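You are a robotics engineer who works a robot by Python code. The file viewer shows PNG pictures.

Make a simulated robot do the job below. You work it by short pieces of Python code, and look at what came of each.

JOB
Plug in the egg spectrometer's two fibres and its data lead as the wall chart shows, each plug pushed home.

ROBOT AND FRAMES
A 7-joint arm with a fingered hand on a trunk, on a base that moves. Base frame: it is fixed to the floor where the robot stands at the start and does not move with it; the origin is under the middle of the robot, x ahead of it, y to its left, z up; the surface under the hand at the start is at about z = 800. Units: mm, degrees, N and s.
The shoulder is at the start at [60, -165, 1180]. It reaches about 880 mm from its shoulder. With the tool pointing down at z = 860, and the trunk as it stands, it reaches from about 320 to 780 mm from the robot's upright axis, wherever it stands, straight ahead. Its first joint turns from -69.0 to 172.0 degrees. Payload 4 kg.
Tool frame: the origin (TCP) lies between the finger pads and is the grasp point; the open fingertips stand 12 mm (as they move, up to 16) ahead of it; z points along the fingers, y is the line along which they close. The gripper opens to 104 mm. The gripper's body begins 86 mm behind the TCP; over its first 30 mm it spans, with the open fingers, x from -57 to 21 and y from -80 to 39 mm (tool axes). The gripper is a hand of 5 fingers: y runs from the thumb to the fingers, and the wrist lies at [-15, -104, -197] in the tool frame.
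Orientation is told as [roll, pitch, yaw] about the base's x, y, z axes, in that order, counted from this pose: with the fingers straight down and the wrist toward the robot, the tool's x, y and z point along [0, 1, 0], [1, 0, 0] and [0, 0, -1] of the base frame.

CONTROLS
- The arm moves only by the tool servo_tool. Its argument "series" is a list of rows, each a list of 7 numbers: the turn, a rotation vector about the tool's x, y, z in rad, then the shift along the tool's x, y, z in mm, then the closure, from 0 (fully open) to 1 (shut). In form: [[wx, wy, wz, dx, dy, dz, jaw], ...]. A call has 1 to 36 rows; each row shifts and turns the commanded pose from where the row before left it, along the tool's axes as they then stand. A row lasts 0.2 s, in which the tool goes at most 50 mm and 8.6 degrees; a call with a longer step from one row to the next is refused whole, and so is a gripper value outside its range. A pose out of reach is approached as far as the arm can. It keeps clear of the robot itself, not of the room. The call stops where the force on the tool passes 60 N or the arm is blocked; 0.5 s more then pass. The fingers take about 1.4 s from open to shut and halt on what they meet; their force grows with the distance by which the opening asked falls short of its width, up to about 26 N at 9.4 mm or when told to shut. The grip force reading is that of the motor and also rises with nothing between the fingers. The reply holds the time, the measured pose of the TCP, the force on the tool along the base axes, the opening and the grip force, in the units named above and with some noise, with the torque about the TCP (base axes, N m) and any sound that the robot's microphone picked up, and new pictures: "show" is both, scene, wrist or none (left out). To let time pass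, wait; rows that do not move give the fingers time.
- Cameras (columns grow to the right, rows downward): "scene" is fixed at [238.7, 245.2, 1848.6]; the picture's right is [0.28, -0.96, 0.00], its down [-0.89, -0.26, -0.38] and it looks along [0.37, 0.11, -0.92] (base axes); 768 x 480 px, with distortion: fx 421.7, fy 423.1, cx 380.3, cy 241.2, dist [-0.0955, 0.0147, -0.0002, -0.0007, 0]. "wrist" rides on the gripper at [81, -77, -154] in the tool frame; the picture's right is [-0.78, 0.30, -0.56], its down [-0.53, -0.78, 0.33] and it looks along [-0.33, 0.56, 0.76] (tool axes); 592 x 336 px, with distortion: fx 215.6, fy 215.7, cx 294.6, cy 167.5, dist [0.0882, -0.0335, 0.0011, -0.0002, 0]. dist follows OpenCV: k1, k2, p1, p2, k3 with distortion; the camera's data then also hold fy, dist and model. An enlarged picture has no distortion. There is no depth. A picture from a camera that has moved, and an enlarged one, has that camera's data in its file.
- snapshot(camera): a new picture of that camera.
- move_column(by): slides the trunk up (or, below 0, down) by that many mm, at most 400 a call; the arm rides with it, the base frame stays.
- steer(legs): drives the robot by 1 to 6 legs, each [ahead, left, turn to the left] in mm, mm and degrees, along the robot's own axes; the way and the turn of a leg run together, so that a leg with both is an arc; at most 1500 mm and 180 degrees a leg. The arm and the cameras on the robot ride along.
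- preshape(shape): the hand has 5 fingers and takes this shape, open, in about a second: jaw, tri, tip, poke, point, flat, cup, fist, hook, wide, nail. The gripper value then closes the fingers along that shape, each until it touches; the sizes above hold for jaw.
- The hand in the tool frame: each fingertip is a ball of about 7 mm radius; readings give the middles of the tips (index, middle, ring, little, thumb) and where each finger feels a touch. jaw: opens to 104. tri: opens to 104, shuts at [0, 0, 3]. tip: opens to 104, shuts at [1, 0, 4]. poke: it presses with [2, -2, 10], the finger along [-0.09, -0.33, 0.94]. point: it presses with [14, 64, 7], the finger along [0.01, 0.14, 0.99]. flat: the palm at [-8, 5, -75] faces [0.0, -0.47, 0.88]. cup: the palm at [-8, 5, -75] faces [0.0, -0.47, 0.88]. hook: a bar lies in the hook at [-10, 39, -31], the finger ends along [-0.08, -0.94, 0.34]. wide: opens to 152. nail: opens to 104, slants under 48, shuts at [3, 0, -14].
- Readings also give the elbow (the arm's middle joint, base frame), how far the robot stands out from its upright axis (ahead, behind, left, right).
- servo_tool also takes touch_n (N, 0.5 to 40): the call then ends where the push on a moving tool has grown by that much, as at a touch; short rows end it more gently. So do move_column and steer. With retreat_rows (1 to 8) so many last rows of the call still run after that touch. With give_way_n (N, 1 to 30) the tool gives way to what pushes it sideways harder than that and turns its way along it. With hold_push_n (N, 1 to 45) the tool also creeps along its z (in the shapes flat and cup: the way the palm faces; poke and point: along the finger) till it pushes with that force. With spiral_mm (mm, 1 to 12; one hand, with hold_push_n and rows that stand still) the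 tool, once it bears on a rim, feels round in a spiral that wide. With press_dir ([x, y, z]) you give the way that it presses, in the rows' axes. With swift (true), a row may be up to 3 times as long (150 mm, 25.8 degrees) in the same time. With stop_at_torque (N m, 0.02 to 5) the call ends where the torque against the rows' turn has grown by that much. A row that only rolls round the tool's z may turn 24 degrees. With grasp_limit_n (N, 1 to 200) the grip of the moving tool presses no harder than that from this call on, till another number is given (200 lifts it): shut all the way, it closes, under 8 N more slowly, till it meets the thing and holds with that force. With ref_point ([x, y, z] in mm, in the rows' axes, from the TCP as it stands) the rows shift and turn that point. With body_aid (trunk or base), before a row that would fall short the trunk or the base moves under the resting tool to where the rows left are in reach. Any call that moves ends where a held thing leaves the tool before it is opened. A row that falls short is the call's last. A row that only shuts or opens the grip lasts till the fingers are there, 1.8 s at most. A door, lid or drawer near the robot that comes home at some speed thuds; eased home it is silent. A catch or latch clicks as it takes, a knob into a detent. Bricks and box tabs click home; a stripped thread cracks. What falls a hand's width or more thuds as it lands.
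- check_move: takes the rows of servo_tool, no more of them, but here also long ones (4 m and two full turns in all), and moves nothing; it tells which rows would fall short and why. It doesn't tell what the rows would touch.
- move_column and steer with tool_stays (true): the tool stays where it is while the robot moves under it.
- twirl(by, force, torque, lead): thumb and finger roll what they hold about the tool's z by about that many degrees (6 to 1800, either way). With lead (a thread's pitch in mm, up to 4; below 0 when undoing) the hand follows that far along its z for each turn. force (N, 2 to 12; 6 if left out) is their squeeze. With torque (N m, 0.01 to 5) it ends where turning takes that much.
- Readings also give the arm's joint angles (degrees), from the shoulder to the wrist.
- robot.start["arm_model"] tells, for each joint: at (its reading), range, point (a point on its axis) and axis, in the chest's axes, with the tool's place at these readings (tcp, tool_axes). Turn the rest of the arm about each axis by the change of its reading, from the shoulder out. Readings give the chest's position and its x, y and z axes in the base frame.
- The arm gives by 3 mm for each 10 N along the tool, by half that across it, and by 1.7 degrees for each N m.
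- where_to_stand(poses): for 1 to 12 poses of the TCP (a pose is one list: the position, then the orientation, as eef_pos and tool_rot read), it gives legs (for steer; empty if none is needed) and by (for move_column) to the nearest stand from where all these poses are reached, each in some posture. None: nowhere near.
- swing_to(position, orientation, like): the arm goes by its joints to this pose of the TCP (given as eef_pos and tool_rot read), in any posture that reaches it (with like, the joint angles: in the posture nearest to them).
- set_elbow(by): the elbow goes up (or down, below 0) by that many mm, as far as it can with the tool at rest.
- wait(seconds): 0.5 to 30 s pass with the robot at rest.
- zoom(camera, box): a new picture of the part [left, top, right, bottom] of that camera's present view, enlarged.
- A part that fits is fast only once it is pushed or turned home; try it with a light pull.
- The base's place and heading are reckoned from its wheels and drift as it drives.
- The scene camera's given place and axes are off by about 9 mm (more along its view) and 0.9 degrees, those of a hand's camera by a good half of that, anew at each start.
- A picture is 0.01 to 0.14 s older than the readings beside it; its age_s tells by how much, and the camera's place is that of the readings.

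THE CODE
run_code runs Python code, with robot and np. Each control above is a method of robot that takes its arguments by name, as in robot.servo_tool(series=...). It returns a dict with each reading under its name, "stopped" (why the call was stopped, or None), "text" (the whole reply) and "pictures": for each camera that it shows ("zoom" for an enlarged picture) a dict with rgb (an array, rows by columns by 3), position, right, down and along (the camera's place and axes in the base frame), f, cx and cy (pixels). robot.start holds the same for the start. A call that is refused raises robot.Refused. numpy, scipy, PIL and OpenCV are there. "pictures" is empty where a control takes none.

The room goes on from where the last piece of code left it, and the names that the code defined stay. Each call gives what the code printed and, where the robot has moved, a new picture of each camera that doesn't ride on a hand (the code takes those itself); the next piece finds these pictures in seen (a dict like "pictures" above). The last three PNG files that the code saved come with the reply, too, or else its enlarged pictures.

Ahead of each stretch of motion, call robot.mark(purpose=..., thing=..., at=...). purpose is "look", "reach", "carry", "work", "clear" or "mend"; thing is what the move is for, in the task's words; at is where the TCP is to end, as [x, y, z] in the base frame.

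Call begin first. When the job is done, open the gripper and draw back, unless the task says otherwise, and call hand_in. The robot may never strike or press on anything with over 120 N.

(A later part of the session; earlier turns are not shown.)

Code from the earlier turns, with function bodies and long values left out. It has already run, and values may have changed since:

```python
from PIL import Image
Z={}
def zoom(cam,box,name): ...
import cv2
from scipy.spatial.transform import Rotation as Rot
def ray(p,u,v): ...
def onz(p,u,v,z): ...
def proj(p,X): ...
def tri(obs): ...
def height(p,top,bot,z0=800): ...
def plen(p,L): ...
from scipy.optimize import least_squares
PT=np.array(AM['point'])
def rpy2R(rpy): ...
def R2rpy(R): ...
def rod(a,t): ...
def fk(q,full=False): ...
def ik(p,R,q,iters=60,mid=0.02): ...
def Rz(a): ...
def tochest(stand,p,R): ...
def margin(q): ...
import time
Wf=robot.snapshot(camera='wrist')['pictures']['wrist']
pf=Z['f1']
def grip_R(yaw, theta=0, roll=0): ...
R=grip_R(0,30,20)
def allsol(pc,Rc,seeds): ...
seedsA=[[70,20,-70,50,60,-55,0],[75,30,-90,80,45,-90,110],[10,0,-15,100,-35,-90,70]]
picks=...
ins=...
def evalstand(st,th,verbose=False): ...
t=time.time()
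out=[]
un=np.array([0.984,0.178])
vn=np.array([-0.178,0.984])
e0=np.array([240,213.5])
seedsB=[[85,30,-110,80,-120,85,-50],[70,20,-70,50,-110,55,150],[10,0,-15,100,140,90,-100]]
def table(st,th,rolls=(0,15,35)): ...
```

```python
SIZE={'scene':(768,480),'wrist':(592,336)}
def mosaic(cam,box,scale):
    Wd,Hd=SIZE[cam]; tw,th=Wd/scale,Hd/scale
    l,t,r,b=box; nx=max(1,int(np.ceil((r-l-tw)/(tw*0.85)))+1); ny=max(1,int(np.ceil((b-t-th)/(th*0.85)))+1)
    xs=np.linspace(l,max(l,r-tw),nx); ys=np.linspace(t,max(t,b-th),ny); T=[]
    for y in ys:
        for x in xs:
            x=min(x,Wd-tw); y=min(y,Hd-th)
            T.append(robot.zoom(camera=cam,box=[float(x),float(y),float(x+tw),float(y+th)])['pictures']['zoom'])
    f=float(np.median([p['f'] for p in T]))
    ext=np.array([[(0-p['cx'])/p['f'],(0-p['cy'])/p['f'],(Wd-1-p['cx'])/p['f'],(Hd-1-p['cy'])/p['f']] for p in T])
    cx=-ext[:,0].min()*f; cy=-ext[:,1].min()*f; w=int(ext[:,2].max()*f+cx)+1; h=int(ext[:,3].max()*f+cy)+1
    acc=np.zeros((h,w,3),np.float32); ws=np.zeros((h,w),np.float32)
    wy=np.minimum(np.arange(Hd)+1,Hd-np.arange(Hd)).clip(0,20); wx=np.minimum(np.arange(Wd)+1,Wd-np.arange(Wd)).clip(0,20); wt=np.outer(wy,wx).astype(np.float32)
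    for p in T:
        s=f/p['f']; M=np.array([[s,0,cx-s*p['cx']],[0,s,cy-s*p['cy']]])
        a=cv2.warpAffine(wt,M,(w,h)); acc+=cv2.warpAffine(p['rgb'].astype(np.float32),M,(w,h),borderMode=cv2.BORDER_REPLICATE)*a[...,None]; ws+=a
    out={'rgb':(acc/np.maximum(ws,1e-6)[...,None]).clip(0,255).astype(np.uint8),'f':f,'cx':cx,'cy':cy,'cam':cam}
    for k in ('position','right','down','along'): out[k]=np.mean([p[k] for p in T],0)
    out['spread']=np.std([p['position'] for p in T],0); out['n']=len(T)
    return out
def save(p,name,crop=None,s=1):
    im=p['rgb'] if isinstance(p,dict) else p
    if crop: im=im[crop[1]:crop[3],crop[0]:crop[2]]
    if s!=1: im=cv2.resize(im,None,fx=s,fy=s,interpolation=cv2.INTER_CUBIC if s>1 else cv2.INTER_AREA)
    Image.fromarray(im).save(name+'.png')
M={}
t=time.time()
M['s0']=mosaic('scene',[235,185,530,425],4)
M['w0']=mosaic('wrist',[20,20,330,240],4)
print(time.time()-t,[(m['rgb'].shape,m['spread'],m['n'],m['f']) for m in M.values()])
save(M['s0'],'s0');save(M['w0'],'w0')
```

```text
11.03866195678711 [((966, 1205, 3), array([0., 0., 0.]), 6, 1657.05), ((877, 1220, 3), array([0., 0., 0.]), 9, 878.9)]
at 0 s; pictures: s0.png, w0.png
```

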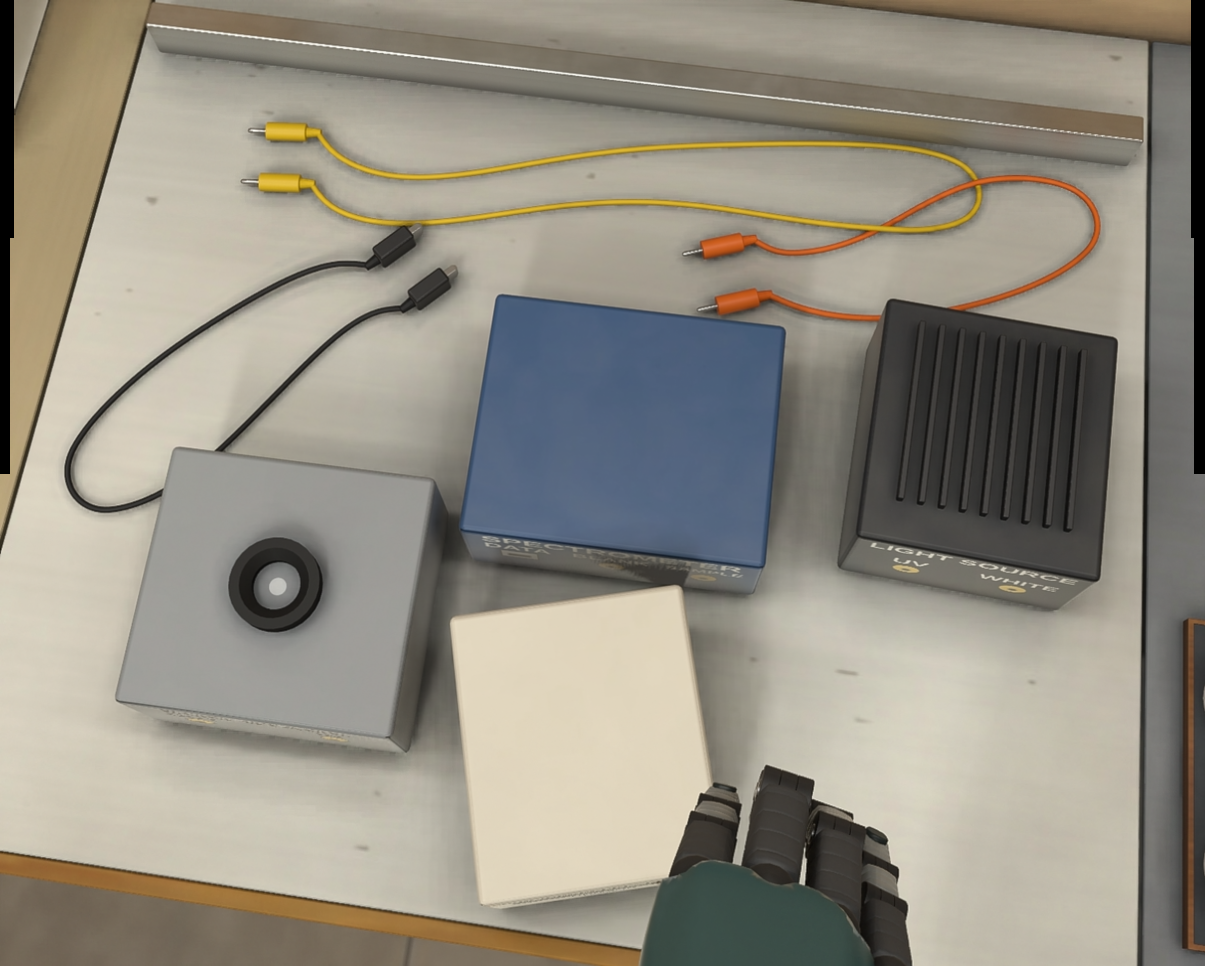

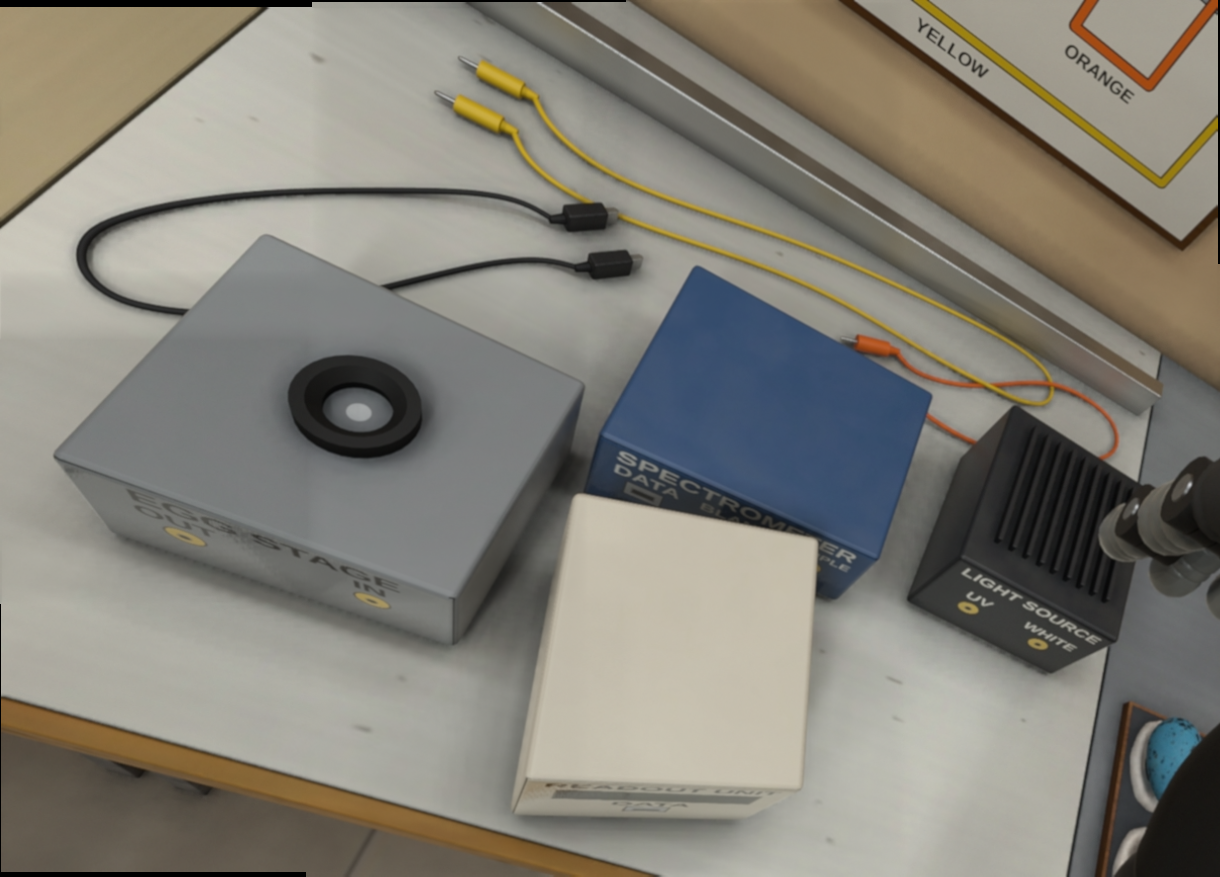

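```python
class BA:
    def __init__(s): s.P={}; s.prior={}; s.obs=[]; s.views={}; s.extra=[]
    def par(s,k,v,sig=None):
        if k not in s.P:
            s.P[k]=np.array(v,float).ravel()
            if sig is not None: s.prior[k]=(s.P[k].copy(),np.broadcast_to(np.array(sig,float),s.P[k].shape).copy())
    def view(s,name,p,stand=0):
        s.views[name]=dict(p=p,stand=stand)
        if p['cam']=='wrist': s.par('v_'+name,np.zeros(6),[.4,.4,.4,.1,.1,.1])
        if stand: s.par(f'st{stand}',np.zeros(3),[15,15,1.5])
    def cam(s,name,P=None):
        P=P or s.P; V=s.views[name]; p=V['p']; 
        U,_,Vt=np.linalg.svd(np.stack([p['right'],p['down'],p['along']],1)); C=U@Vt; o=np.array(p['position'],float)
        d=P['scene'] if p['cam']=='scene' else P['wrist']
        o2=o+C@d[:3]; C2=C@Rot.from_rotvec(np.radians(d[3:])).as_matrix()
        if p['cam']=='wrist':
            e=P['v_'+name]; piv=o+C@np.array([-46,-51.6,187.]); Q=Rot.from_rotvec(np.radians(e[3:])).as_matrix()
            o2=piv+Q@(o2-piv)+e[:3]; C2=Q@C2
            if V['stand']:
                e=P[f"st{V['stand']}"]; Q=Rz(e[2]); c=np.array([400,300,0.]); o2=c+Q@(o2-c)+[e[0],e[1],0]; C2=Q@C2
        return o2,C2
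    def camd(s,name):
        o,C=s.cam(name); p=dict(s.views[name]['p']); p.update(position=o,right=C[:,0],down=C[:,1],along=C[:,2]); return p
    def pt(s,k,P=None):
        P=P or s.P; zt=P['zt'][0]
        if isinstance(k,tuple):
            b,c=k; x,y,yaw=P['pose_'+b]; w,d,h=P['dim_'+b[:2]]
            if c[0] in 'tb' and len(c)==3: loc=[(-d/2 if c[1]=='F' else d/2),(w/2 if c[2]=='L' else -w/2),h if c[0]=='t' else 0]
            else: sv=P['sock_'+c]; loc=[-d/2,sv[0],sv[1]]
            return Rz(yaw)@loc+[x,y,zt]
        v=P['p_'+k]
        return np.r_[v,zt] if len(v)==2 else v
    def add(s,view,k,u,v,sig=1.5):
        s.obs=[o for o in s.obs if not(o[0]==view and o[1]==k)]
        s.obs.append((view,k,u,v,sig))
    def addpt(s,view,k,u,v,z=None,sig=1.5):
        X=onz(s.camd(view),u,v,s.P['zt'][0] if z is None else z); s.par('p_'+k,X[:2] if z is None else X,200); s.add(view,k,u,v,sig)
    def res(s,P):
        cams={n:s.cam(n,P) for n in s.views}; r=[]; pts={}
        for view,k,u,v,sig in s.obs:
            if k not in pts: pts[k]=s.pt(k,P)
            o,C=cams[view]; p=s.views[view]['p']; c=C.T@(pts[k]-o)
            r+= [(p['f']*c[0]/c[2]+p['cx']-u)/sig,(p['f']*c[1]/c[2]+p['cy']-v)/sig]
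        for f in s.extra: r+=list(f(P,cams))
        for k,(m,sg) in s.prior.items(): r+=list((P[k]-m)/sg)
        return np.array(r)
    def solve(s,show=3):
        ks=list(s.P); n=np.cumsum([0]+[len(s.P[k]) for k in ks])
        un=lambda x:{k:x[n[i]:n[i+1]] for i,k in enumerate(ks)}
        o=least_squares(lambda x:s.res(un(x)),np.concatenate([s.P[k] for k in ks]),loss='soft_l1',f_scale=2,x_scale='jac',max_nfev=40)
        s.P=un(o.x); s.sd=un(np.sqrt(np.diag(np.linalg.pinv(o.jac.T@o.jac))))
        r=s.res(s.P)[:2*len(s.obs)].reshape(-1,2); print('rms',np.sqrt((r**2).mean()).round(2),'n',len(r))
        for ob,e in zip(s.obs,r):
            if np.linalg.norm(e)>show: print('  res',ob[:2],e*ob[4])
    def show(s,pre=('scene','wrist','zt','pose','dim','sock','st')):
        with np.printoptions(precision=2):
            for k in s.P:
                if k.startswith(pre): print(k,s.P[k],'+-',s.sd[k])
ba=BA()
ba.par('scene',np.zeros(6),[9,9,14,.8,.8,.8]); ba.par('wrist',np.zeros(6),[4,4,6,.5,.5,.5]); ba.par('zt',[800],4)
for b,pose,dim in [('eg',(355,470,10),(160,150,90)),('sp',(505,305,9),(180,150,90)),('ls',(558,92,5),(140,150,90)),('ro',(325,272,24),(130,160,115))]:
    ba.par('pose_'+b,pose,[50,50,10]); ba.par('dim_'+b,dim,30)
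for k,v in dict(OUT=(45,45),IN=(-45,45),UV=(35,45),WHITE=(-35,45),DATA=(55,45),BLANK=(0,45),SAMPLE=(-55,45),RDATA=(0,45)).items(): ba.par('sock_'+k,v,20)
ba.view('s0',M['s0']); ba.view('w0',M['w0'])
def addmany(view,d,sig=1.5):
    for k,(u,v) in d.items(): ba.add(view,tuple(k.split()),u,v,sig)
addmany('s0',{'eg tBL':(173,447),'eg tBR':(434,478),'eg tFL':(115,701),'eg tFR':(392,738),'eg bFR':(408,752),'eg OUT':(201,720),'eg IN':(335,738),
 'sp tBL':(497,294),'sp tBR':(787,327),'sp tFL':(460,530),'sp tFR':(765,567),'sp bFL':(472,561),'sp bFR':(754,594),'sp DATA':(519,555),'sp BLANK':(610,566),'sp SAMPLE':(703,578),
 'ls tBL':(887,298),'ls tBR':(1118,338),'ls tFL':(857,537),'ls tFR':(1100,581),'ls bFL':(837,567),'ls bFR':(1059,610),'ls UV':(906,569),'ls WHITE':(1012,589),
 'ro tBL':(450,618),'ro tBR':(683,585),'ro tFL':(480,906)})
addmany('w0',{'eg tBL':(266,233),'eg tBR':(586,382),'eg tFL':(53,457),'eg tFR':(453,598),'eg bFR':(454,644),'eg bFL':(115,535),'eg OUT':(185,537),'eg IN':(371,600),
 'sp tBL':(696,265),'sp tBR':(934,396),'sp tFL':(599,434),'sp tFR':(879,558),'sp bFR':(835,600),'sp DATA':(643,495),
 'ls tBL':(1014,406),'ls tFL':(961,556),'ls tFR':(1117,642),'ls bFL':(907,600),'ls bFR':(1050,674),'ls UV':(968,608),'ls WHITE':(1038,644),
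 'ro tBL':(574,493),'ro tBR':(819,539),'ro tFL':(527,779),'ro tFR':(802,789),'ro bFL':(512,813),'ro bFR':(754,819),'ro RDATA':(646,808)})
for k,a,b in [('m1',(152,200),(318,58)),('m2',(591,176),(780,254)),('m3',(847,672),(894,680)),('m4',(1032,682),(1023,720)),('m5',(362,847),(363,728)),('m6',(376,793),(401,678)),('m7',(753,659),(824,651)),('m8',(860,720),(884,719)),('m9',(129,290),(200,120))]:
    ba.addpt('s0',k,*a); ba.add('w0',k,*b)
for k,a,b in [('y1t',(249,130),(460,58)),('y2t',(242,181),(435,93)),('y1b',(321,132),(535,96)),('y2b',(313,184),(515,131)),('k1b',(369,265),(551,218)),('k2b',(404,308),(576,267))]:
    ba.addpt('s0',k,*a,z=806); ba.add('w0',k,*b)
ba.solve(); ba.show()
for k in ('y1t','y2t','y1b','y2b','k1b','k2b'): print(k,ba.pt(k))
```

```text
rms 1.76 n 85
  res ('w0', ('ro', 'bFR')) [-4.6 -1.4]
  res ('w0', 'm8') [10.7 -0.9]
  res ('s0', 'm9') [-23.   14.1]
  res ('w0', 'm9') [13.2 -2.8]
scene [-4.34 -2.68  0.97 -0.06 -1.2   0.33] +- [5.02 5.35 7.65 0.24 0.3  0.45]
wrist [ 1.48  0.86  0.97  0.1  -0.68  0.54] +- [3.68 3.65 5.09 0.31 0.27 0.39]
zt [799.66] +- [3.89]
pose_eg [348.06 493.59   9.16] +- [5.05 5.17 0.5 ]
dim_eg [156.82 148.32  87.86] +- [1.54 1.52 1.66]
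pose_sp [496.26 327.07   9.22] +- [5.33 5.18 0.5 ]
dim_sp [178.7  147.29  87.57] +- [1.76 1.62 1.76]
pose_ls [548.61 119.29   5.58] +- [5.75 5.6  0.52]
dim_ls [138.17 147.5   96.49] +- [1.44 1.65 1.75]
pose_ro [315.19 297.83  24.47] +- [4.71 4.48 0.51]
dim_ro [130.97 149.77 116.1 ] +- [1.46 1.62 2.89]
sock_OUT [41.88 36.62] +- [1.   2.99]
sock_IN [-38.49  36.62] +- [0.86 3.18]
sock_UV [31.36 36.67] +- [0.95 2.43]
sock_WHITE [-32.87  36.66] +- [1.05 2.5 ]
sock_DATA [56.83 36.78] +- [0.9  2.47]
sock_BLANK [ 1.28 34.82] +- [0.99 5.32]
sock_SAMPLE [-55.75  33.6 ] +- [1.1  5.34]
sock_RDATA [ 1.03 33.56] +- [1.32 6.41]
y1t [648.9 645.3 808.9]
y2t [611.7 637.1 806.6]
y1b [660.4 597.2 810.2]
y2b [621.6 587.7 810.8]
k1b [575.9 531.4 810.6]
k2b [554.  499.2 808.6]
at 0 s; pictures: none, as the robot has not moved
```

```python
ba.obs=[o for o in ba.obs if o[1] not in('m8','m9')]
ba.solve()
from scipy.spatial.transform import Slerp
LAST=dict(robot.start)
def upd(r):
    global LAST
    LAST=r; return r
def pose(r=None):
    r=r or LAST; return np.array(r['eef_pos'],float),rpy2R(r['tool_rot'])
def rows_from(p0,Rr0,pts):
    rows=[];p=p0;R=Rr0
    for pp,RR,j in pts:
        rows.append([float(x) for x in np.r_[Rot.from_matrix(R.T@RR).as_rotvec(),R.T@(pp-p),j]]); p,R=pp,RR
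    return rows
def plan(way,jaw,vmax=40,wmax=7.5,start=None,smooth=3,jaw0=None,ramp=2):
    p0,Rr0=start or pose()
    Pn=[p0]+[np.array(w[0],float) for w in way]; Rs=[Rr0]+[w[1] for w in way]
    Q=[Rot.from_matrix(R).as_quat() for R in Rs]
    for i in range(1,len(Q)):
        if Q[i]@Q[i-1]<0: Q[i]=-Q[i]
    X=np.c_[np.array(Pn),np.array(Q)]
    # corner cutting, at most 35 mm from each corner
    for it in range(smooth):
        Y=[X[0]]
        for i in range(1,len(X)-1):
            for j in (i-1,i+1):
                L=np.linalg.norm(X[j,:3]-X[i,:3]); a=min(0.25,35/2**it/max(L,1e-6)); Y.append(X[i]+a*(X[j]-X[i]))
        X=np.array(Y+[X[-1]])
    sl=Slerp(np.arange(len(X)),Rot.from_quat(X[:,3:]))
    s=np.linspace(0,len(X)-1,(len(X)-1)*20+1); PP=np.stack([np.interp(s,np.arange(len(X)),X[:,k]) for k in range(3)],1); RR=sl(s)
    c=np.r_[0,np.cumsum(np.maximum(np.linalg.norm(np.diff(PP,axis=0),axis=1)/vmax,np.degrees((RR[:-1].inv()*RR[1:]).magnitude())/wmax)+1e-9)]
    n=1
    while True:
        w=np.minimum(1,np.minimum(np.arange(1,n+1),np.arange(n,0,-1))/(ramp+1.))
        if w.sum()>=c[-1]: break
        n+=1
    ci=np.cumsum(w)/w.sum()*c[-1]; si=np.clip(np.interp(ci,c,s),0,s[-1])
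    js=np.full(n,jaw) if jaw0 is None else jaw0+(jaw-jaw0)*np.minimum(1,np.arange(1,n+1)/max(1,min(n,8)))
    pts=[(np.array([np.interp(x,s,PP[:,k]) for k in range(3)]),sl(x).as_matrix(),float(j)) for x,j in zip(si,js)]
    return rows_from(p0,Rr0,pts),pts
def brief(r):
    print('stop:',r.get('stopped'),'| pos',r['eef_pos'],'rot',r['tool_rot'],'F',r['ft_force'],'T',r['wrist_torque'],'open',r['opening'],'grip',r['finger_force'],'q',r['joint angles'],'chest',r['chest position'])
    known=('time:','eef_pos','tool_rot','ft_force','wrist_torque','opening','finger_force','shape','fingertips','joint angles','elbow','trunk travel','robot x','stands out','chest ')
    for l in r['text'].split('\n'):
        if not l.startswith(known): print('   >',l)
def go(way,jaw,**kw):
    pk={k:kw.pop(k) for k in ('vmax','wmax','start','smooth','jaw0','ramp') if k in kw}
    rows,pts=plan(way,jaw,**pk)
    for i in range(0,len(rows),36):
        r=upd(robot.servo_tool(series=rows[i:i+36],**kw))
        if r['stopped']: break
    brief(r); p,R=pose(); print('   rows',len(rows),'err',p-pts[-1][0],np.degrees(Rot.from_matrix(R@pts[-1][1].T).as_rotvec())); return r
def chk(way,**kw):
    rows,pts=plan(way,0,**kw); 
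    if len(rows)>36:
        idx=np.unique(np.linspace(0,len(pts)-1,36).round().astype(int)); rows=rows_from(*(kw.get('start') or pose()),[pts[i] for i in idx])
    r=robot.check_move(series=rows); print(len(pts),'rows:',r['text'][:900]); return r
x,y,yw=ba.P['pose_ro']
Rg=rpy2R([0,0,yw+90])
r=chk([([x,y,1020],Rg),([x,y,915],Rg),([x-12,y-5,925],Rg),([332,97,925],rpy2R([0,0,99]))])
print(r.keys())
```

```text
rms 0.61 n 81
  res ('w0', ('ro', 'bFR')) [-4.6 -1.4]
25 rows: every row is in reach
fingertips at the last pose, as now bent (base frame): [[316.0, 153.0, 922.0], [333.0, 156.0, 921.0], [350.0, 159.0, 925.0], [365.0, 159.0, 944.0], [341.0, 38.0, 923.0]]
dict_keys(['stopped', 'text', 'every row is in reach', 'fingertips at the last pose, as now bent (base frame)', 'pictures'])
at 0 s; pictures: scene
```

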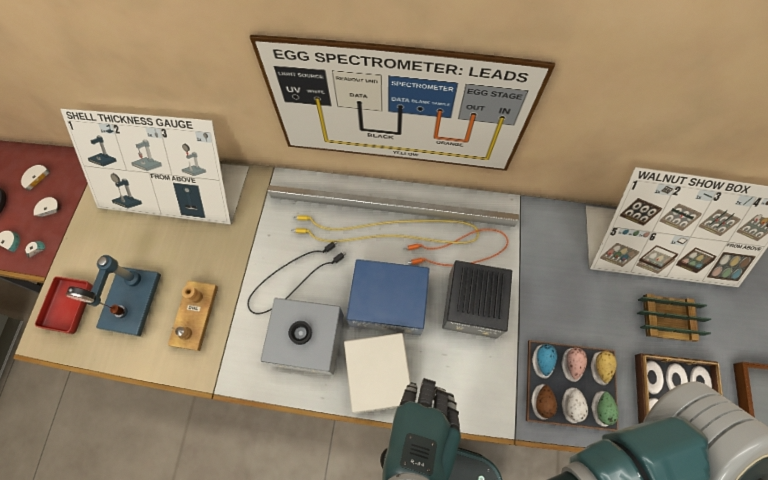

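```python
robot.mark(purpose='reach',thing='readout unit',at=[float(x),float(y),905.])
r=upd(robot.preshape(shape='wide')); print(r['fingertips'])
go([([x,y,985],Rg)],0)
print(LAST['fingertips'])
ST={}
def shot(name,box=(0,0,592,336),scale=3,stand=None):
    M[name]=mosaic('wrist',list(box),scale); ST[name]=dict(LAST); ST[name].pop('pictures',None); save(M[name],name); return M[name]
shot('w1',(0,0,440,336),3)
M['s1']=mosaic('scene',[250,280,500,480],4); save(M['s1'],'s1')
```

```text
[[6.0, 81.6, -13.4], [-11.3, 80.4, -11.8], [-28.5, 80.0, -13.8], [-45.9, 74.2, -34.2], [1.7, -83.5, -13.9]]
stop: None | pos [315.4, 297.6, 985.8] rot [0.1, 0.1, 114.7] F [-0.3, 0.6, 0.3] T [-0.03, -0.01, 0.0] open 151.2 grip 0.2 q [91.9, -5.7, -91.1, 92.7, 103.8, -53.5, -20.5] chest [2.9, -0.8, 1181.6]
   > joints allow a turn about the tool's z of: [100.0, -60.0]
   rows 18 err [-0.1  0.1  0.8] [-0.1  0.   0.2]
[[5.1, 82.5, -14.2], [-10.5, 83.2, -12.8], [-27.6, 83.8, -16.7], [-46.0, 77.2, -37.8], [-0.1, -83.3, -15.2]]
at 5 s; pictures: scene, w1.png, s1.png
```

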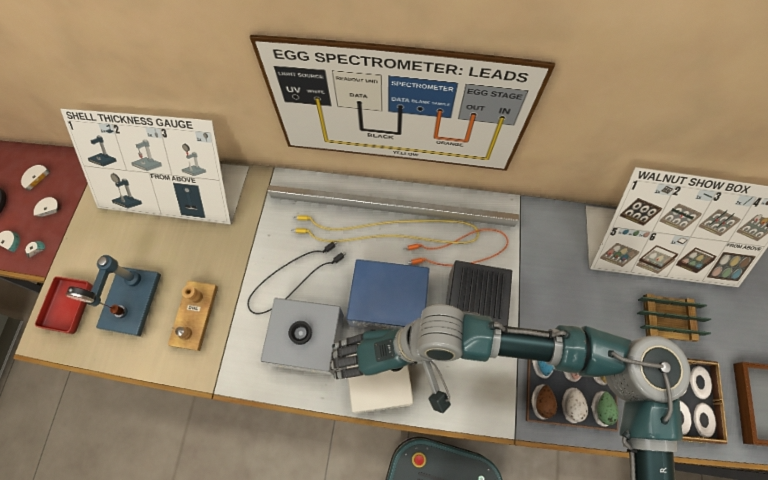

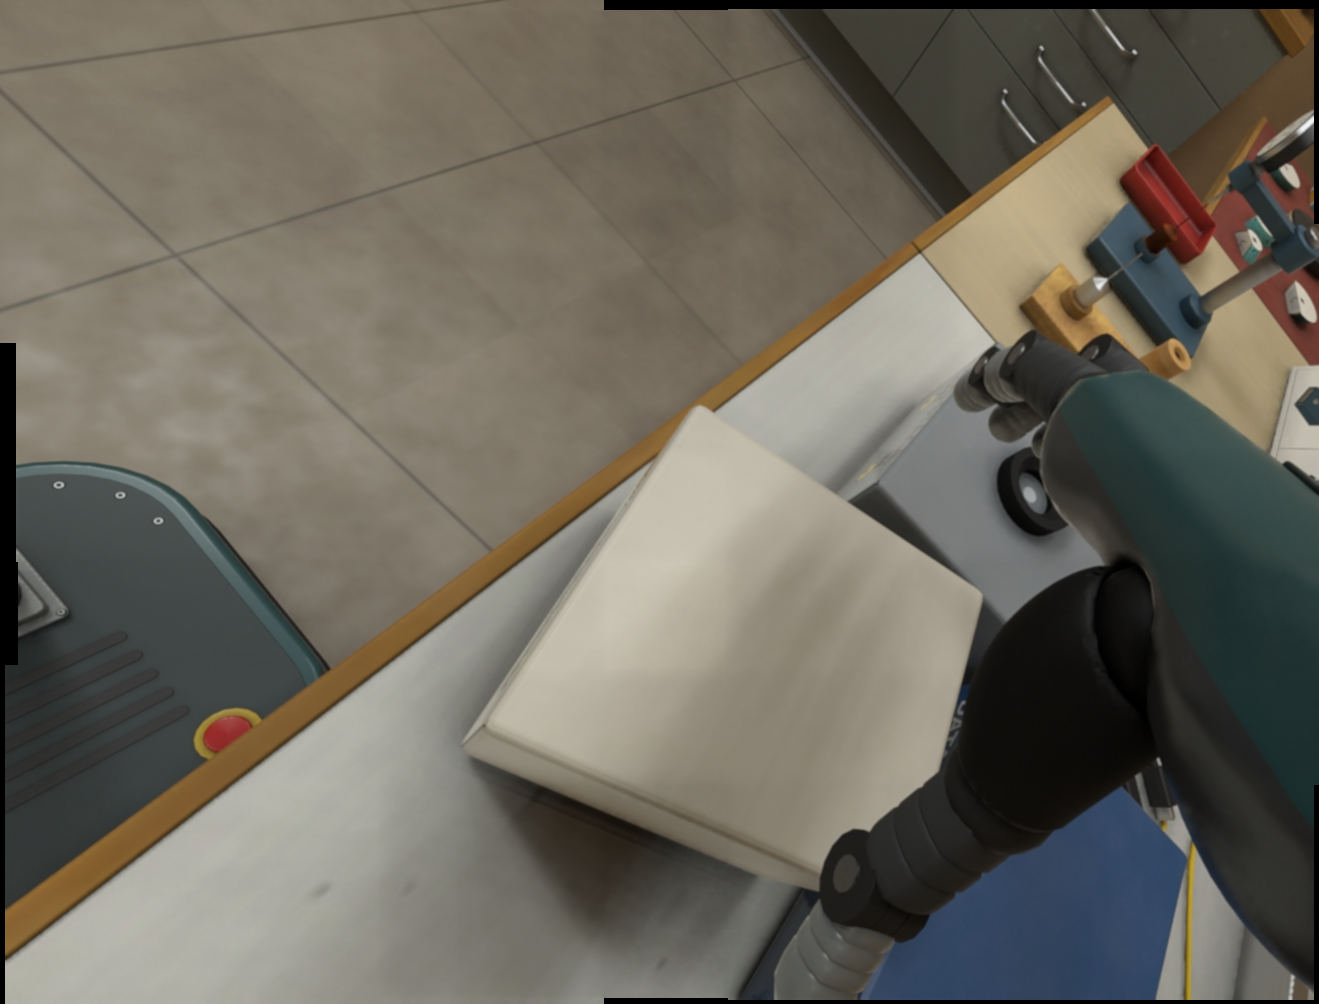

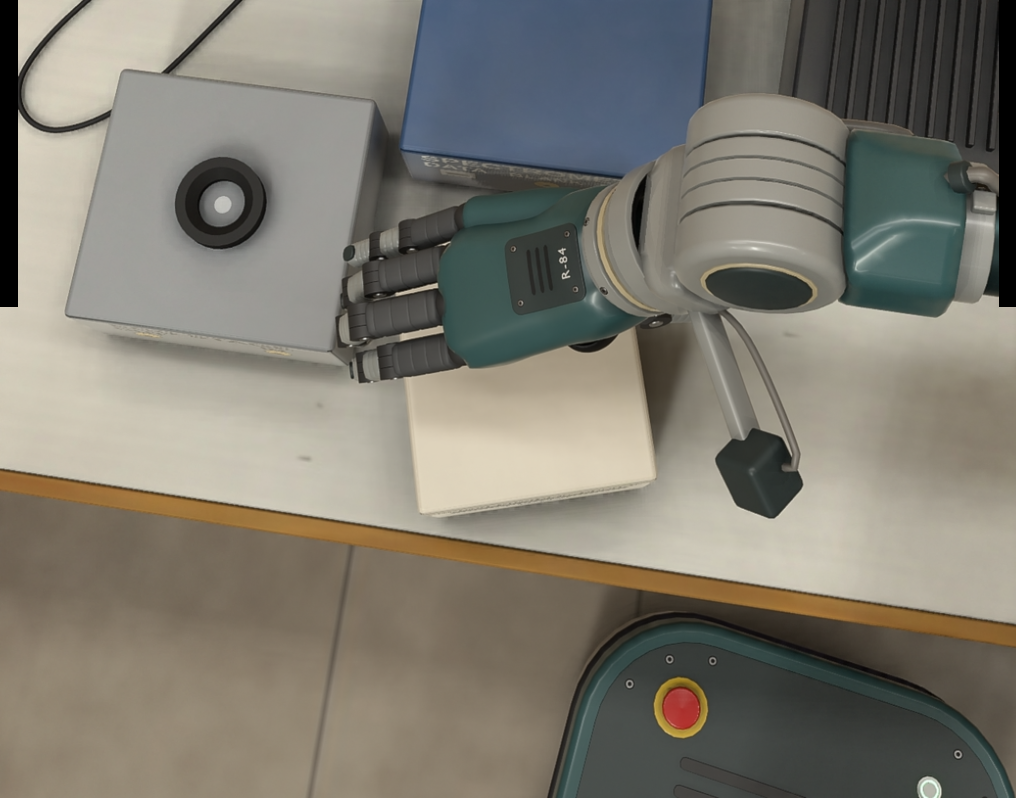

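```python
for k in Z:
    Z[k]['cam']='scene' if abs(Z[k]['position'][2]-1848.6)<1 else 'wrist'
ba.view('w1',M['w1']); ba.view('s1',M['s1']); ba.view('f3',Z['f3'])
addmany('w1',{'ro tFL':(699,402),'ro tBL':(985,593),'ro tFR':(486,727),'ro bFR':(462,745),'eg tFR':(876,483),'eg OUT':(930,404),'eg IN':(866,472),'sp tBL':(1188,858)},2)
addmany('s1',{'ro tFL':(420,514),'ro tFR':(656,480)})
ba.addpt('s0','cup',277,586,z=890); ba.add('w0','cup',358,411); ba.add('w1','cup',1030,494)
ba.addpt('f3','tj',436,278,sig=1); ba.add('w1','tj',921,251)
ba.addpt('f3','tc',49,219,sig=1); ba.add('w1','tc',1113,103)
ba.addpt('f3','post',395,97,z=850,sig=1); ba.add('w1','post',1179,354)
for k,a,b in [('b1',(629,684),(58,484)),('b2',(669,659),(120,495)),('b3',(712,661),(158,520))]:
    ba.addpt('s1',k,*a,z=250); ba.add('w1',k,*b)
ba.add('w1','m7',662,964,2)
ba.addpt('w0','m10',831,841);ba.add('w1','m10',320,890,2)
ba.addpt('w0','m11',817,800);ba.add('w1','m11',408,887,2)
ba.solve(); ba.show()
```

```text
rms 3.11 n 111
  res ('w0', ('ro', 'bFR')) [-9.4 -0.6]
  res ('s1', 'b1') [47.6  0.9]
  res ('s1', 'b3') [-48.   -1.2]
scene [-11.58   2.32  -3.     0.19  -0.9    0.23] +- [3.21 3.56 4.36 0.2  0.24 0.42]
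wrist [-0.56  0.99 -1.78  0.12 -0.56  0.41] +- [2.1  1.57 2.61 0.27 0.2  0.36]
zt [799.56] +- [3.24]
pose_eg [346.04 495.02   9.23] +- [1.83 1.43 0.47]
dim_eg [157.09 148.74  87.58] +- [0.8  0.87 1.45]
pose_sp [495.14 328.29   9.22] +- [1.45 2.1  0.48]
dim_sp [179.18 148.05  86.98] +- [0.95 1.03 1.53]
pose_ls [547.79 119.74   5.59] +- [2.12 2.6  0.5 ]
dim_ls [138.89 148.19  96.09] +- [0.88 1.11 1.54]
pose_ro [311.77 299.71  24.34] +- [0.72 0.82 0.47]
dim_ro [128.61 148.57 121.98] +- [0.73 0.8  1.9 ]
sock_OUT [41.33 38.76] +- [0.81 2.19]
sock_IN [-38.63  37.49] +- [0.78 2.2 ]
sock_UV [31.5  36.39] +- [0.92 2.39]
sock_WHITE [-32.99  36.52] +- [1.01 2.45]
sock_DATA [56.98 36.21] +- [0.77 2.43]
sock_BLANK [ 1.2  34.52] +- [0.99 5.16]
sock_SAMPLE [-56.    33.42] +- [1.01 5.18]
sock_RDATA [-0.18 35.99] +- [1.27 6.15]
at 5 s; pictures: none, as the robot has not moved
```

```python
ba.add('w1','b1',158,520); ba.add('w1','b3',58,484); ba.solve(); ba.show(('pose_ro','dim_ro','scene','wrist'))
x,y,yw=ba.P['pose_ro']; RO0=ba.P['pose_ro'].copy(); Rg=rpy2R([0,0,yw+90])
go([([x,y,935],Rg)],0)
go([([x,y,899],Rg)],0,touch_n=6)
if not LAST['stopped']:
    r=upd(robot.servo_tool(series=[[0,0,0,0,0,0,0.12],[0,0,0,0,0,0,0.3],[0,0,0,0,0,0,0.3],[0,0,0,0,0,0,0.3]])); brief(r); print(r['fingertips'])
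shot('w2',(60,60,440,336),2)
```

```text
rms 1.79 n 111
  res ('w0', ('ro', 'bFR')) [-9.3 -0.8]
  res ('s1', 'b1') [24.3  1.3]
  res ('s1', 'b3') [-27.6  -0.8]
scene [-13.73   1.95  -2.48   0.15  -0.77   0.18] +- [3.24 3.56 4.37 0.2  0.24 0.42]
wrist [-1.18  1.16 -1.66  0.12 -0.5   0.39] +- [2.1  1.57 2.61 0.26 0.2  0.35]
pose_ro [311.7  299.55  24.36] +- [0.72 0.82 0.47]
dim_ro [128.59 148.54 121.27] +- [0.73 0.8  1.91]
stop: None | pos [311.5, 298.4, 935.2] rot [0.0, 0.1, 114.1] F [-0.5, 1.0, -0.1] T [-0.01, -0.03, 0.03] open 151.2 grip 0.1 q [84.7, -6.2, -93.8, 92.3, 96.1, -51.6, -19.6] chest [3.5, -0.9, 1184.1]
   > joints allow a turn about the tool's z of: [100.0, -60.0]
   rows 3 err [-0.2 -1.2  0.2] [-0.1 -0.  -0.3]
stop: stopped in row 3: the force on the tool changed by as much as was asked; the commanded pose now lies on the row's line, as far along as the tool got | pos [312.4, 300.2, 906.3] rot [0.0, 0.4, 114.1] F [0.2, 0.7, 3.1] T [-0.21, -0.07, 0.04] open 151.2 grip 0.1 q [79.7, -6.5, -93.5, 90.9, 91.5, -53.0, -20.4] chest [2.8, -0.2, 1182.4]
   > touch: [-, -, -, -, [0.2, -65.4, -19.3]]
   > joints allow a turn about the tool's z of: [110.0, -60.0]
   > stopped in row 3: the force on the tool changed by as much as was asked; the commanded pose now lies on the row's line, as far along as the tool got
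   rows 3 err [0.7 0.6 7.3] [-0.4 -0.2 -0.3]
at 9 s; pictures: scene, w2.png
```

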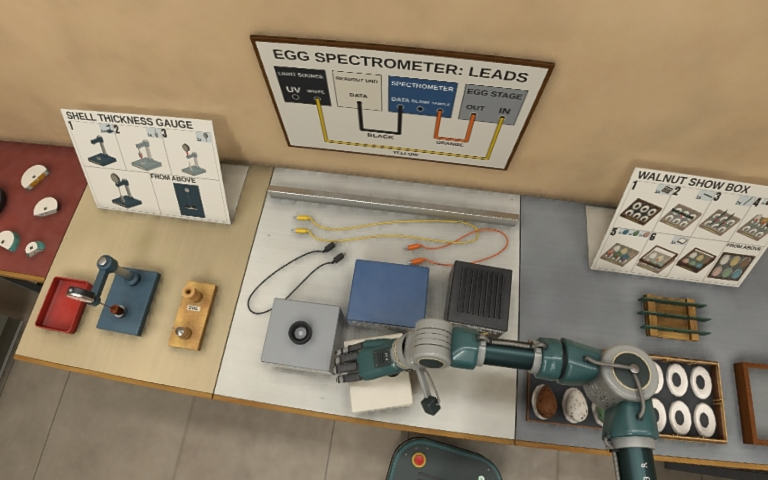

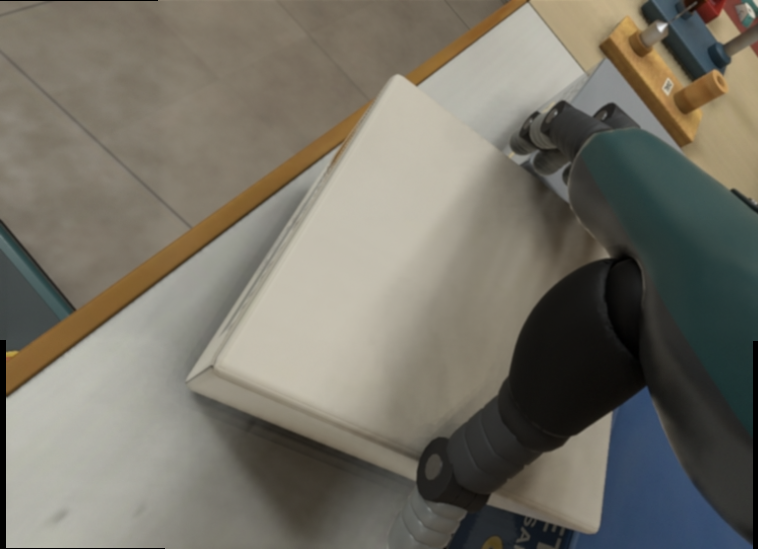

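```python
def toolcam(name):
    p=ba.camd(name) if name in ba.views else M[name]; pt,Rt=pose(ST[name]); q=dict(p)
    q['position']=Rt.T@(p['position']-pt)
    for k in('right','down','along'): q[k]=Rt.T@p[k]
    return q
def onplane(p,u,v,n,d):
    o,r=ray(p,u,v); n=np.array(n,float); return o+r*(d-o@n)/(r@n)
tc=toolcam('w1'); print(tc['position'])
print('thumb hub',onplane(tc,846,872,[1,0,0],10),'thumb base',onplane(tc,1128,630,[1,0,0],12))
print('index hubs',onplane(tc,981,368,[1,0,0],13),onplane(tc,1017,355,[1,0,0],15))
print(proj(tc,np.array(ST['w1']['fingertips'])))
print(LAST['fingertips'])
zoom('wrist',[270,85,390,153],'h4'); zoom('wrist',[200,245,360,336],'h5'); zoom('scene',[320,325,440,400],'h6')
```

```text
[  82.8  -80.  -153.8]
thumb hub [ 10.  -67.4 -29.8] thumb base [ 12.  -29.4 -92. ]
index hubs [ 13.   78.8 -24.5] [ 15.   66.5 -46.1]
[[ 980.4  389.7]
 [1011.1  416.6]
 [1054.   438.4]
 [1137.2  457.9]
 [ 823.6  969.4]]
[[5.1, 82.5, -14.2], [-10.5, 83.2, -12.8], [-27.6, 83.8, -16.7], [-46.0, 77.2, -37.8], [0.1, -83.8, -15.5]]
at 9 s; pictures: h4.png, h5.png, h6.png
```

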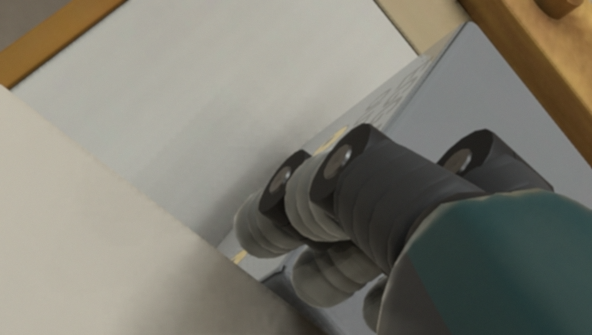

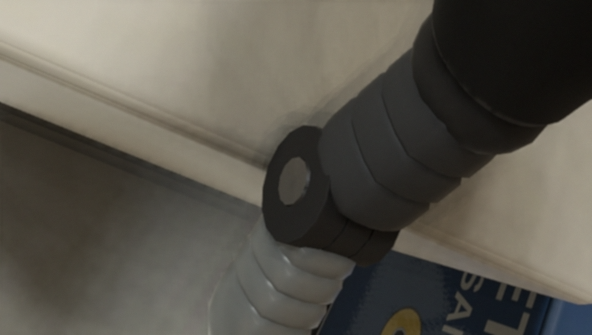

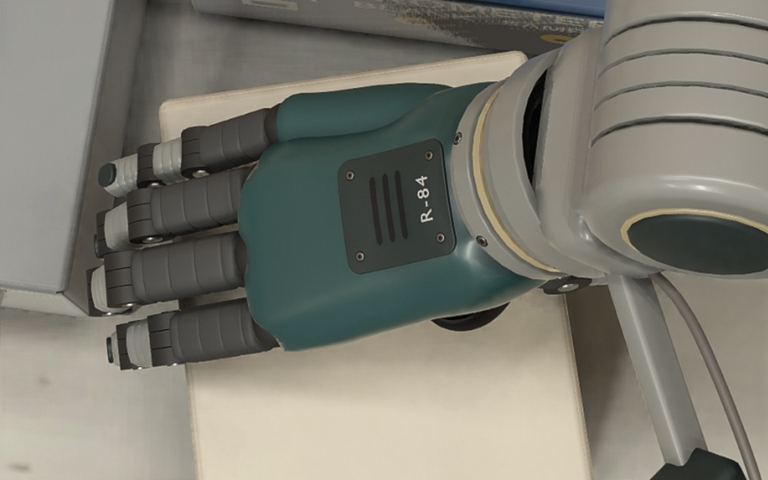

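```python
r=upd(robot.servo_tool(series=[[0,0,0,0,-4,0,0.03],[0,0,0,0,0,0,0.15],[0,0,0,0,0,0,0.3],[0,0,0,0,0,0,0.3],[0,0,0,0,0,0,0.3]],grasp_limit_n=20)); brief(r); print(r['fingertips'])
shot('w3',(60,60,440,336),2)
```

```text
stop: None | pos [314.0, 296.3, 907.3] rot [-0.1, 0.0, 114.0] F [-0.5, 2.3, 3.7] T [0.09, 0.07, 0.08] open 131.4 grip 19.8 q [79.4, -5.7, -93.2, 91.4, 91.7, -52.8, -21.0] chest [2.4, 0.2, 1182.5]
   > mean force: [-0.96, 2.09, 2.72]
   > touch: [[6.8, 67.0, -17.9], [-10.7, 67.1, -3.8], [-27.3, 67.2, -13.9], -, [-0.8, -62.4, -18.3]]
   > joints allow a turn about the tool's z of: [110.0, -60.0]
[[6.4, 73.2, -7.5], [-11.0, 71.6, -3.2], [-28.9, 72.6, -8.3], [-42.9, 63.7, -23.7], [1.1, -73.1, -6.4]]
at 11 s; pictures: scene, w3.png
```

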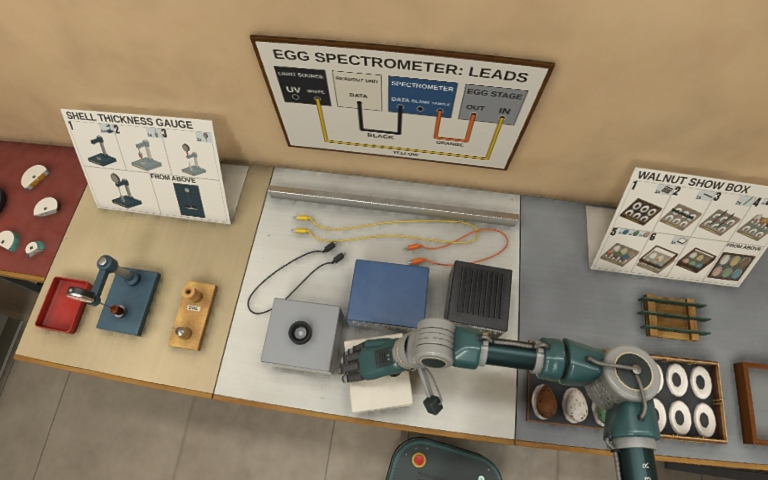

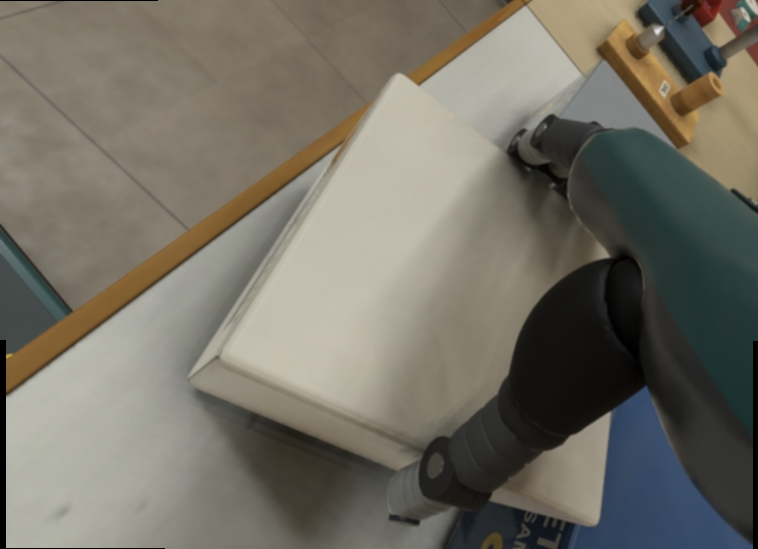

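```python
def TF():
    o=ba.pt(('sp','bFL')); yaw=ba.P['pose_sp'][2]; return o,Rz(yaw),yaw
def uv(X):
    o,Q,_=TF(); X=np.array(X,float); X=np.r_[X,o[2]] if len(X)==2 else X; return Q.T@(X-o)
def xy(u,v,w=0):
    o,Q,_=TF(); return o+Q@np.array([u,v,w],float)
s1c=ba.camd('s1'); s0c=ba.camd('s0')
print('edge',[uv(onz(s1c,*q,ba.P['zt'][0])) for q in [(0,471),(500,537),(1010,624)]],'right edge',uv(onz(s0c,1141,700,800)),'egg box',uv(onz(s0c,1184,700,820)),'ro',uv(RO0[:2]))
p,R=pose()
robot.mark(purpose='carry',thing='readout unit',at=[float(v) for v in xy(-128,-272,108)])
d=(xy(-128,-272)-np.r_[RO0[:2],xy(0,0)[2]]); d/=np.linalg.norm(d)
go([(p+20*d+[0,0,1],R)],0.3,touch_n=20,vmax=8)
print(LAST['fingertips'])
```

```text
edge [array([-208.3,  222.4,    0. ]), array([-206.4,  -86.1,    0. ]), array([-215. , -389.4,    0. ])] right edge [ -34.3 -419.1   -0. ] egg box [ -34.2 -438.8   20. ] ro [-111.3  -88.2    0. ]
stop: None | pos [315.3, 285.8, 911.9] rot [-0.2, -1.1, 113.8] F [2.1, 20.2, 7.3] T [0.14, 0.16, -0.23] open 131.8 grip 19.8 q [79.4, -2.4, -92.6, 95.0, 91.2, -52.1, -20.2] chest [3.3, 4.3, 1180.4]
   > touch: [[5.2, 70.3, -20.3], [-13.5, 71.6, -4.9], [-29.6, 71.7, -15.9], [-42.9, 64.6, -19.8], [-2.7, -58.9, -14.0]]
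   > joints allow a turn about the tool's z of: [120.0, -70.0]
   rows 5 err [-0.1  9.4  3.6] [ 1.   0.4 -0.2]
[[4.1, 77.8, -9.8], [-13.2, 75.5, -4.9], [-29.2, 77.7, -10.2], [-42.5, 64.5, -24.8], [-1.7, -68.4, -4.4]]
at 12 s; pictures: scene
```

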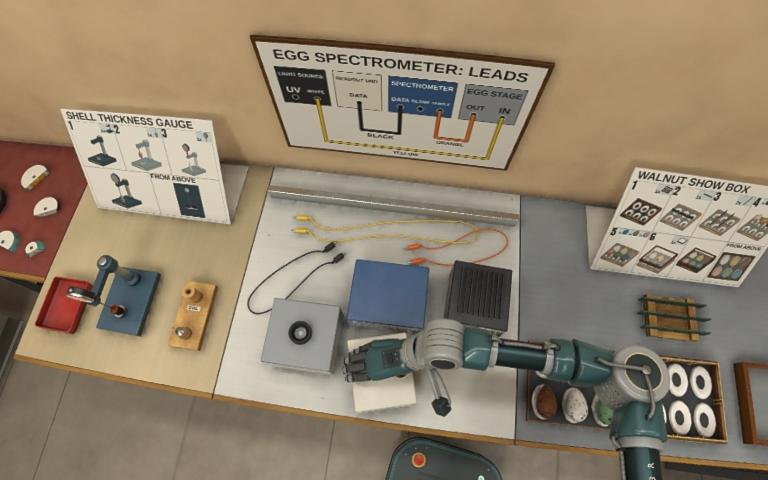

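```python
shot('w4',(60,60,440,336),2)
M['s4']=mosaic('scene',[320,300,448,430],6); save(M['s4'],'s4')
ba.view('w2',M['w2']);ba.view('w3',M['w3']);ba.view('w4',M['w4']);ba.view('s4',M['s4'])
def overlay(view,name,boxes=('eg','sp','ls','ro'),pts=(),s=1):
    p=ba.camd(view) if isinstance(view,str) else view; im=p['rgb'].copy()
    for b in boxes:
        E=[('tFL','tFR'),('tFR','tBR'),('tBR','tBL'),('tBL','tFL'),('bFL','bFR'),('bFL','tFL'),('bFR','tFR'),('bFR','bBR'),('bFL','bBL')]
        for a,c in E:
            A,Bq=ba.pt((b,a)),ba.pt((b,c))
            if min((A-p['position'])@p['along'],(Bq-p['position'])@p['along'])<20: continue
            cv2.line(im,tuple((proj(p,A)*16).round().astype(int)),tuple((proj(p,Bq)*16).round().astype(int)),(255,0,0),1,cv2.LINE_AA,4)
    for X in pts: cv2.circle(im,tuple((proj(p,X)*16).round().astype(int)),48,(0,255,0),1,cv2.LINE_AA,4)
    save(im,name,s=s)
overlay('w4','o4',('ro',),s=1.5); overlay('w3','o3',('ro',),s=1.5); overlay('s4','os4',('ro',))
```

```text
at 12 s; pictures: o4.png, o3.png, os4.png
```

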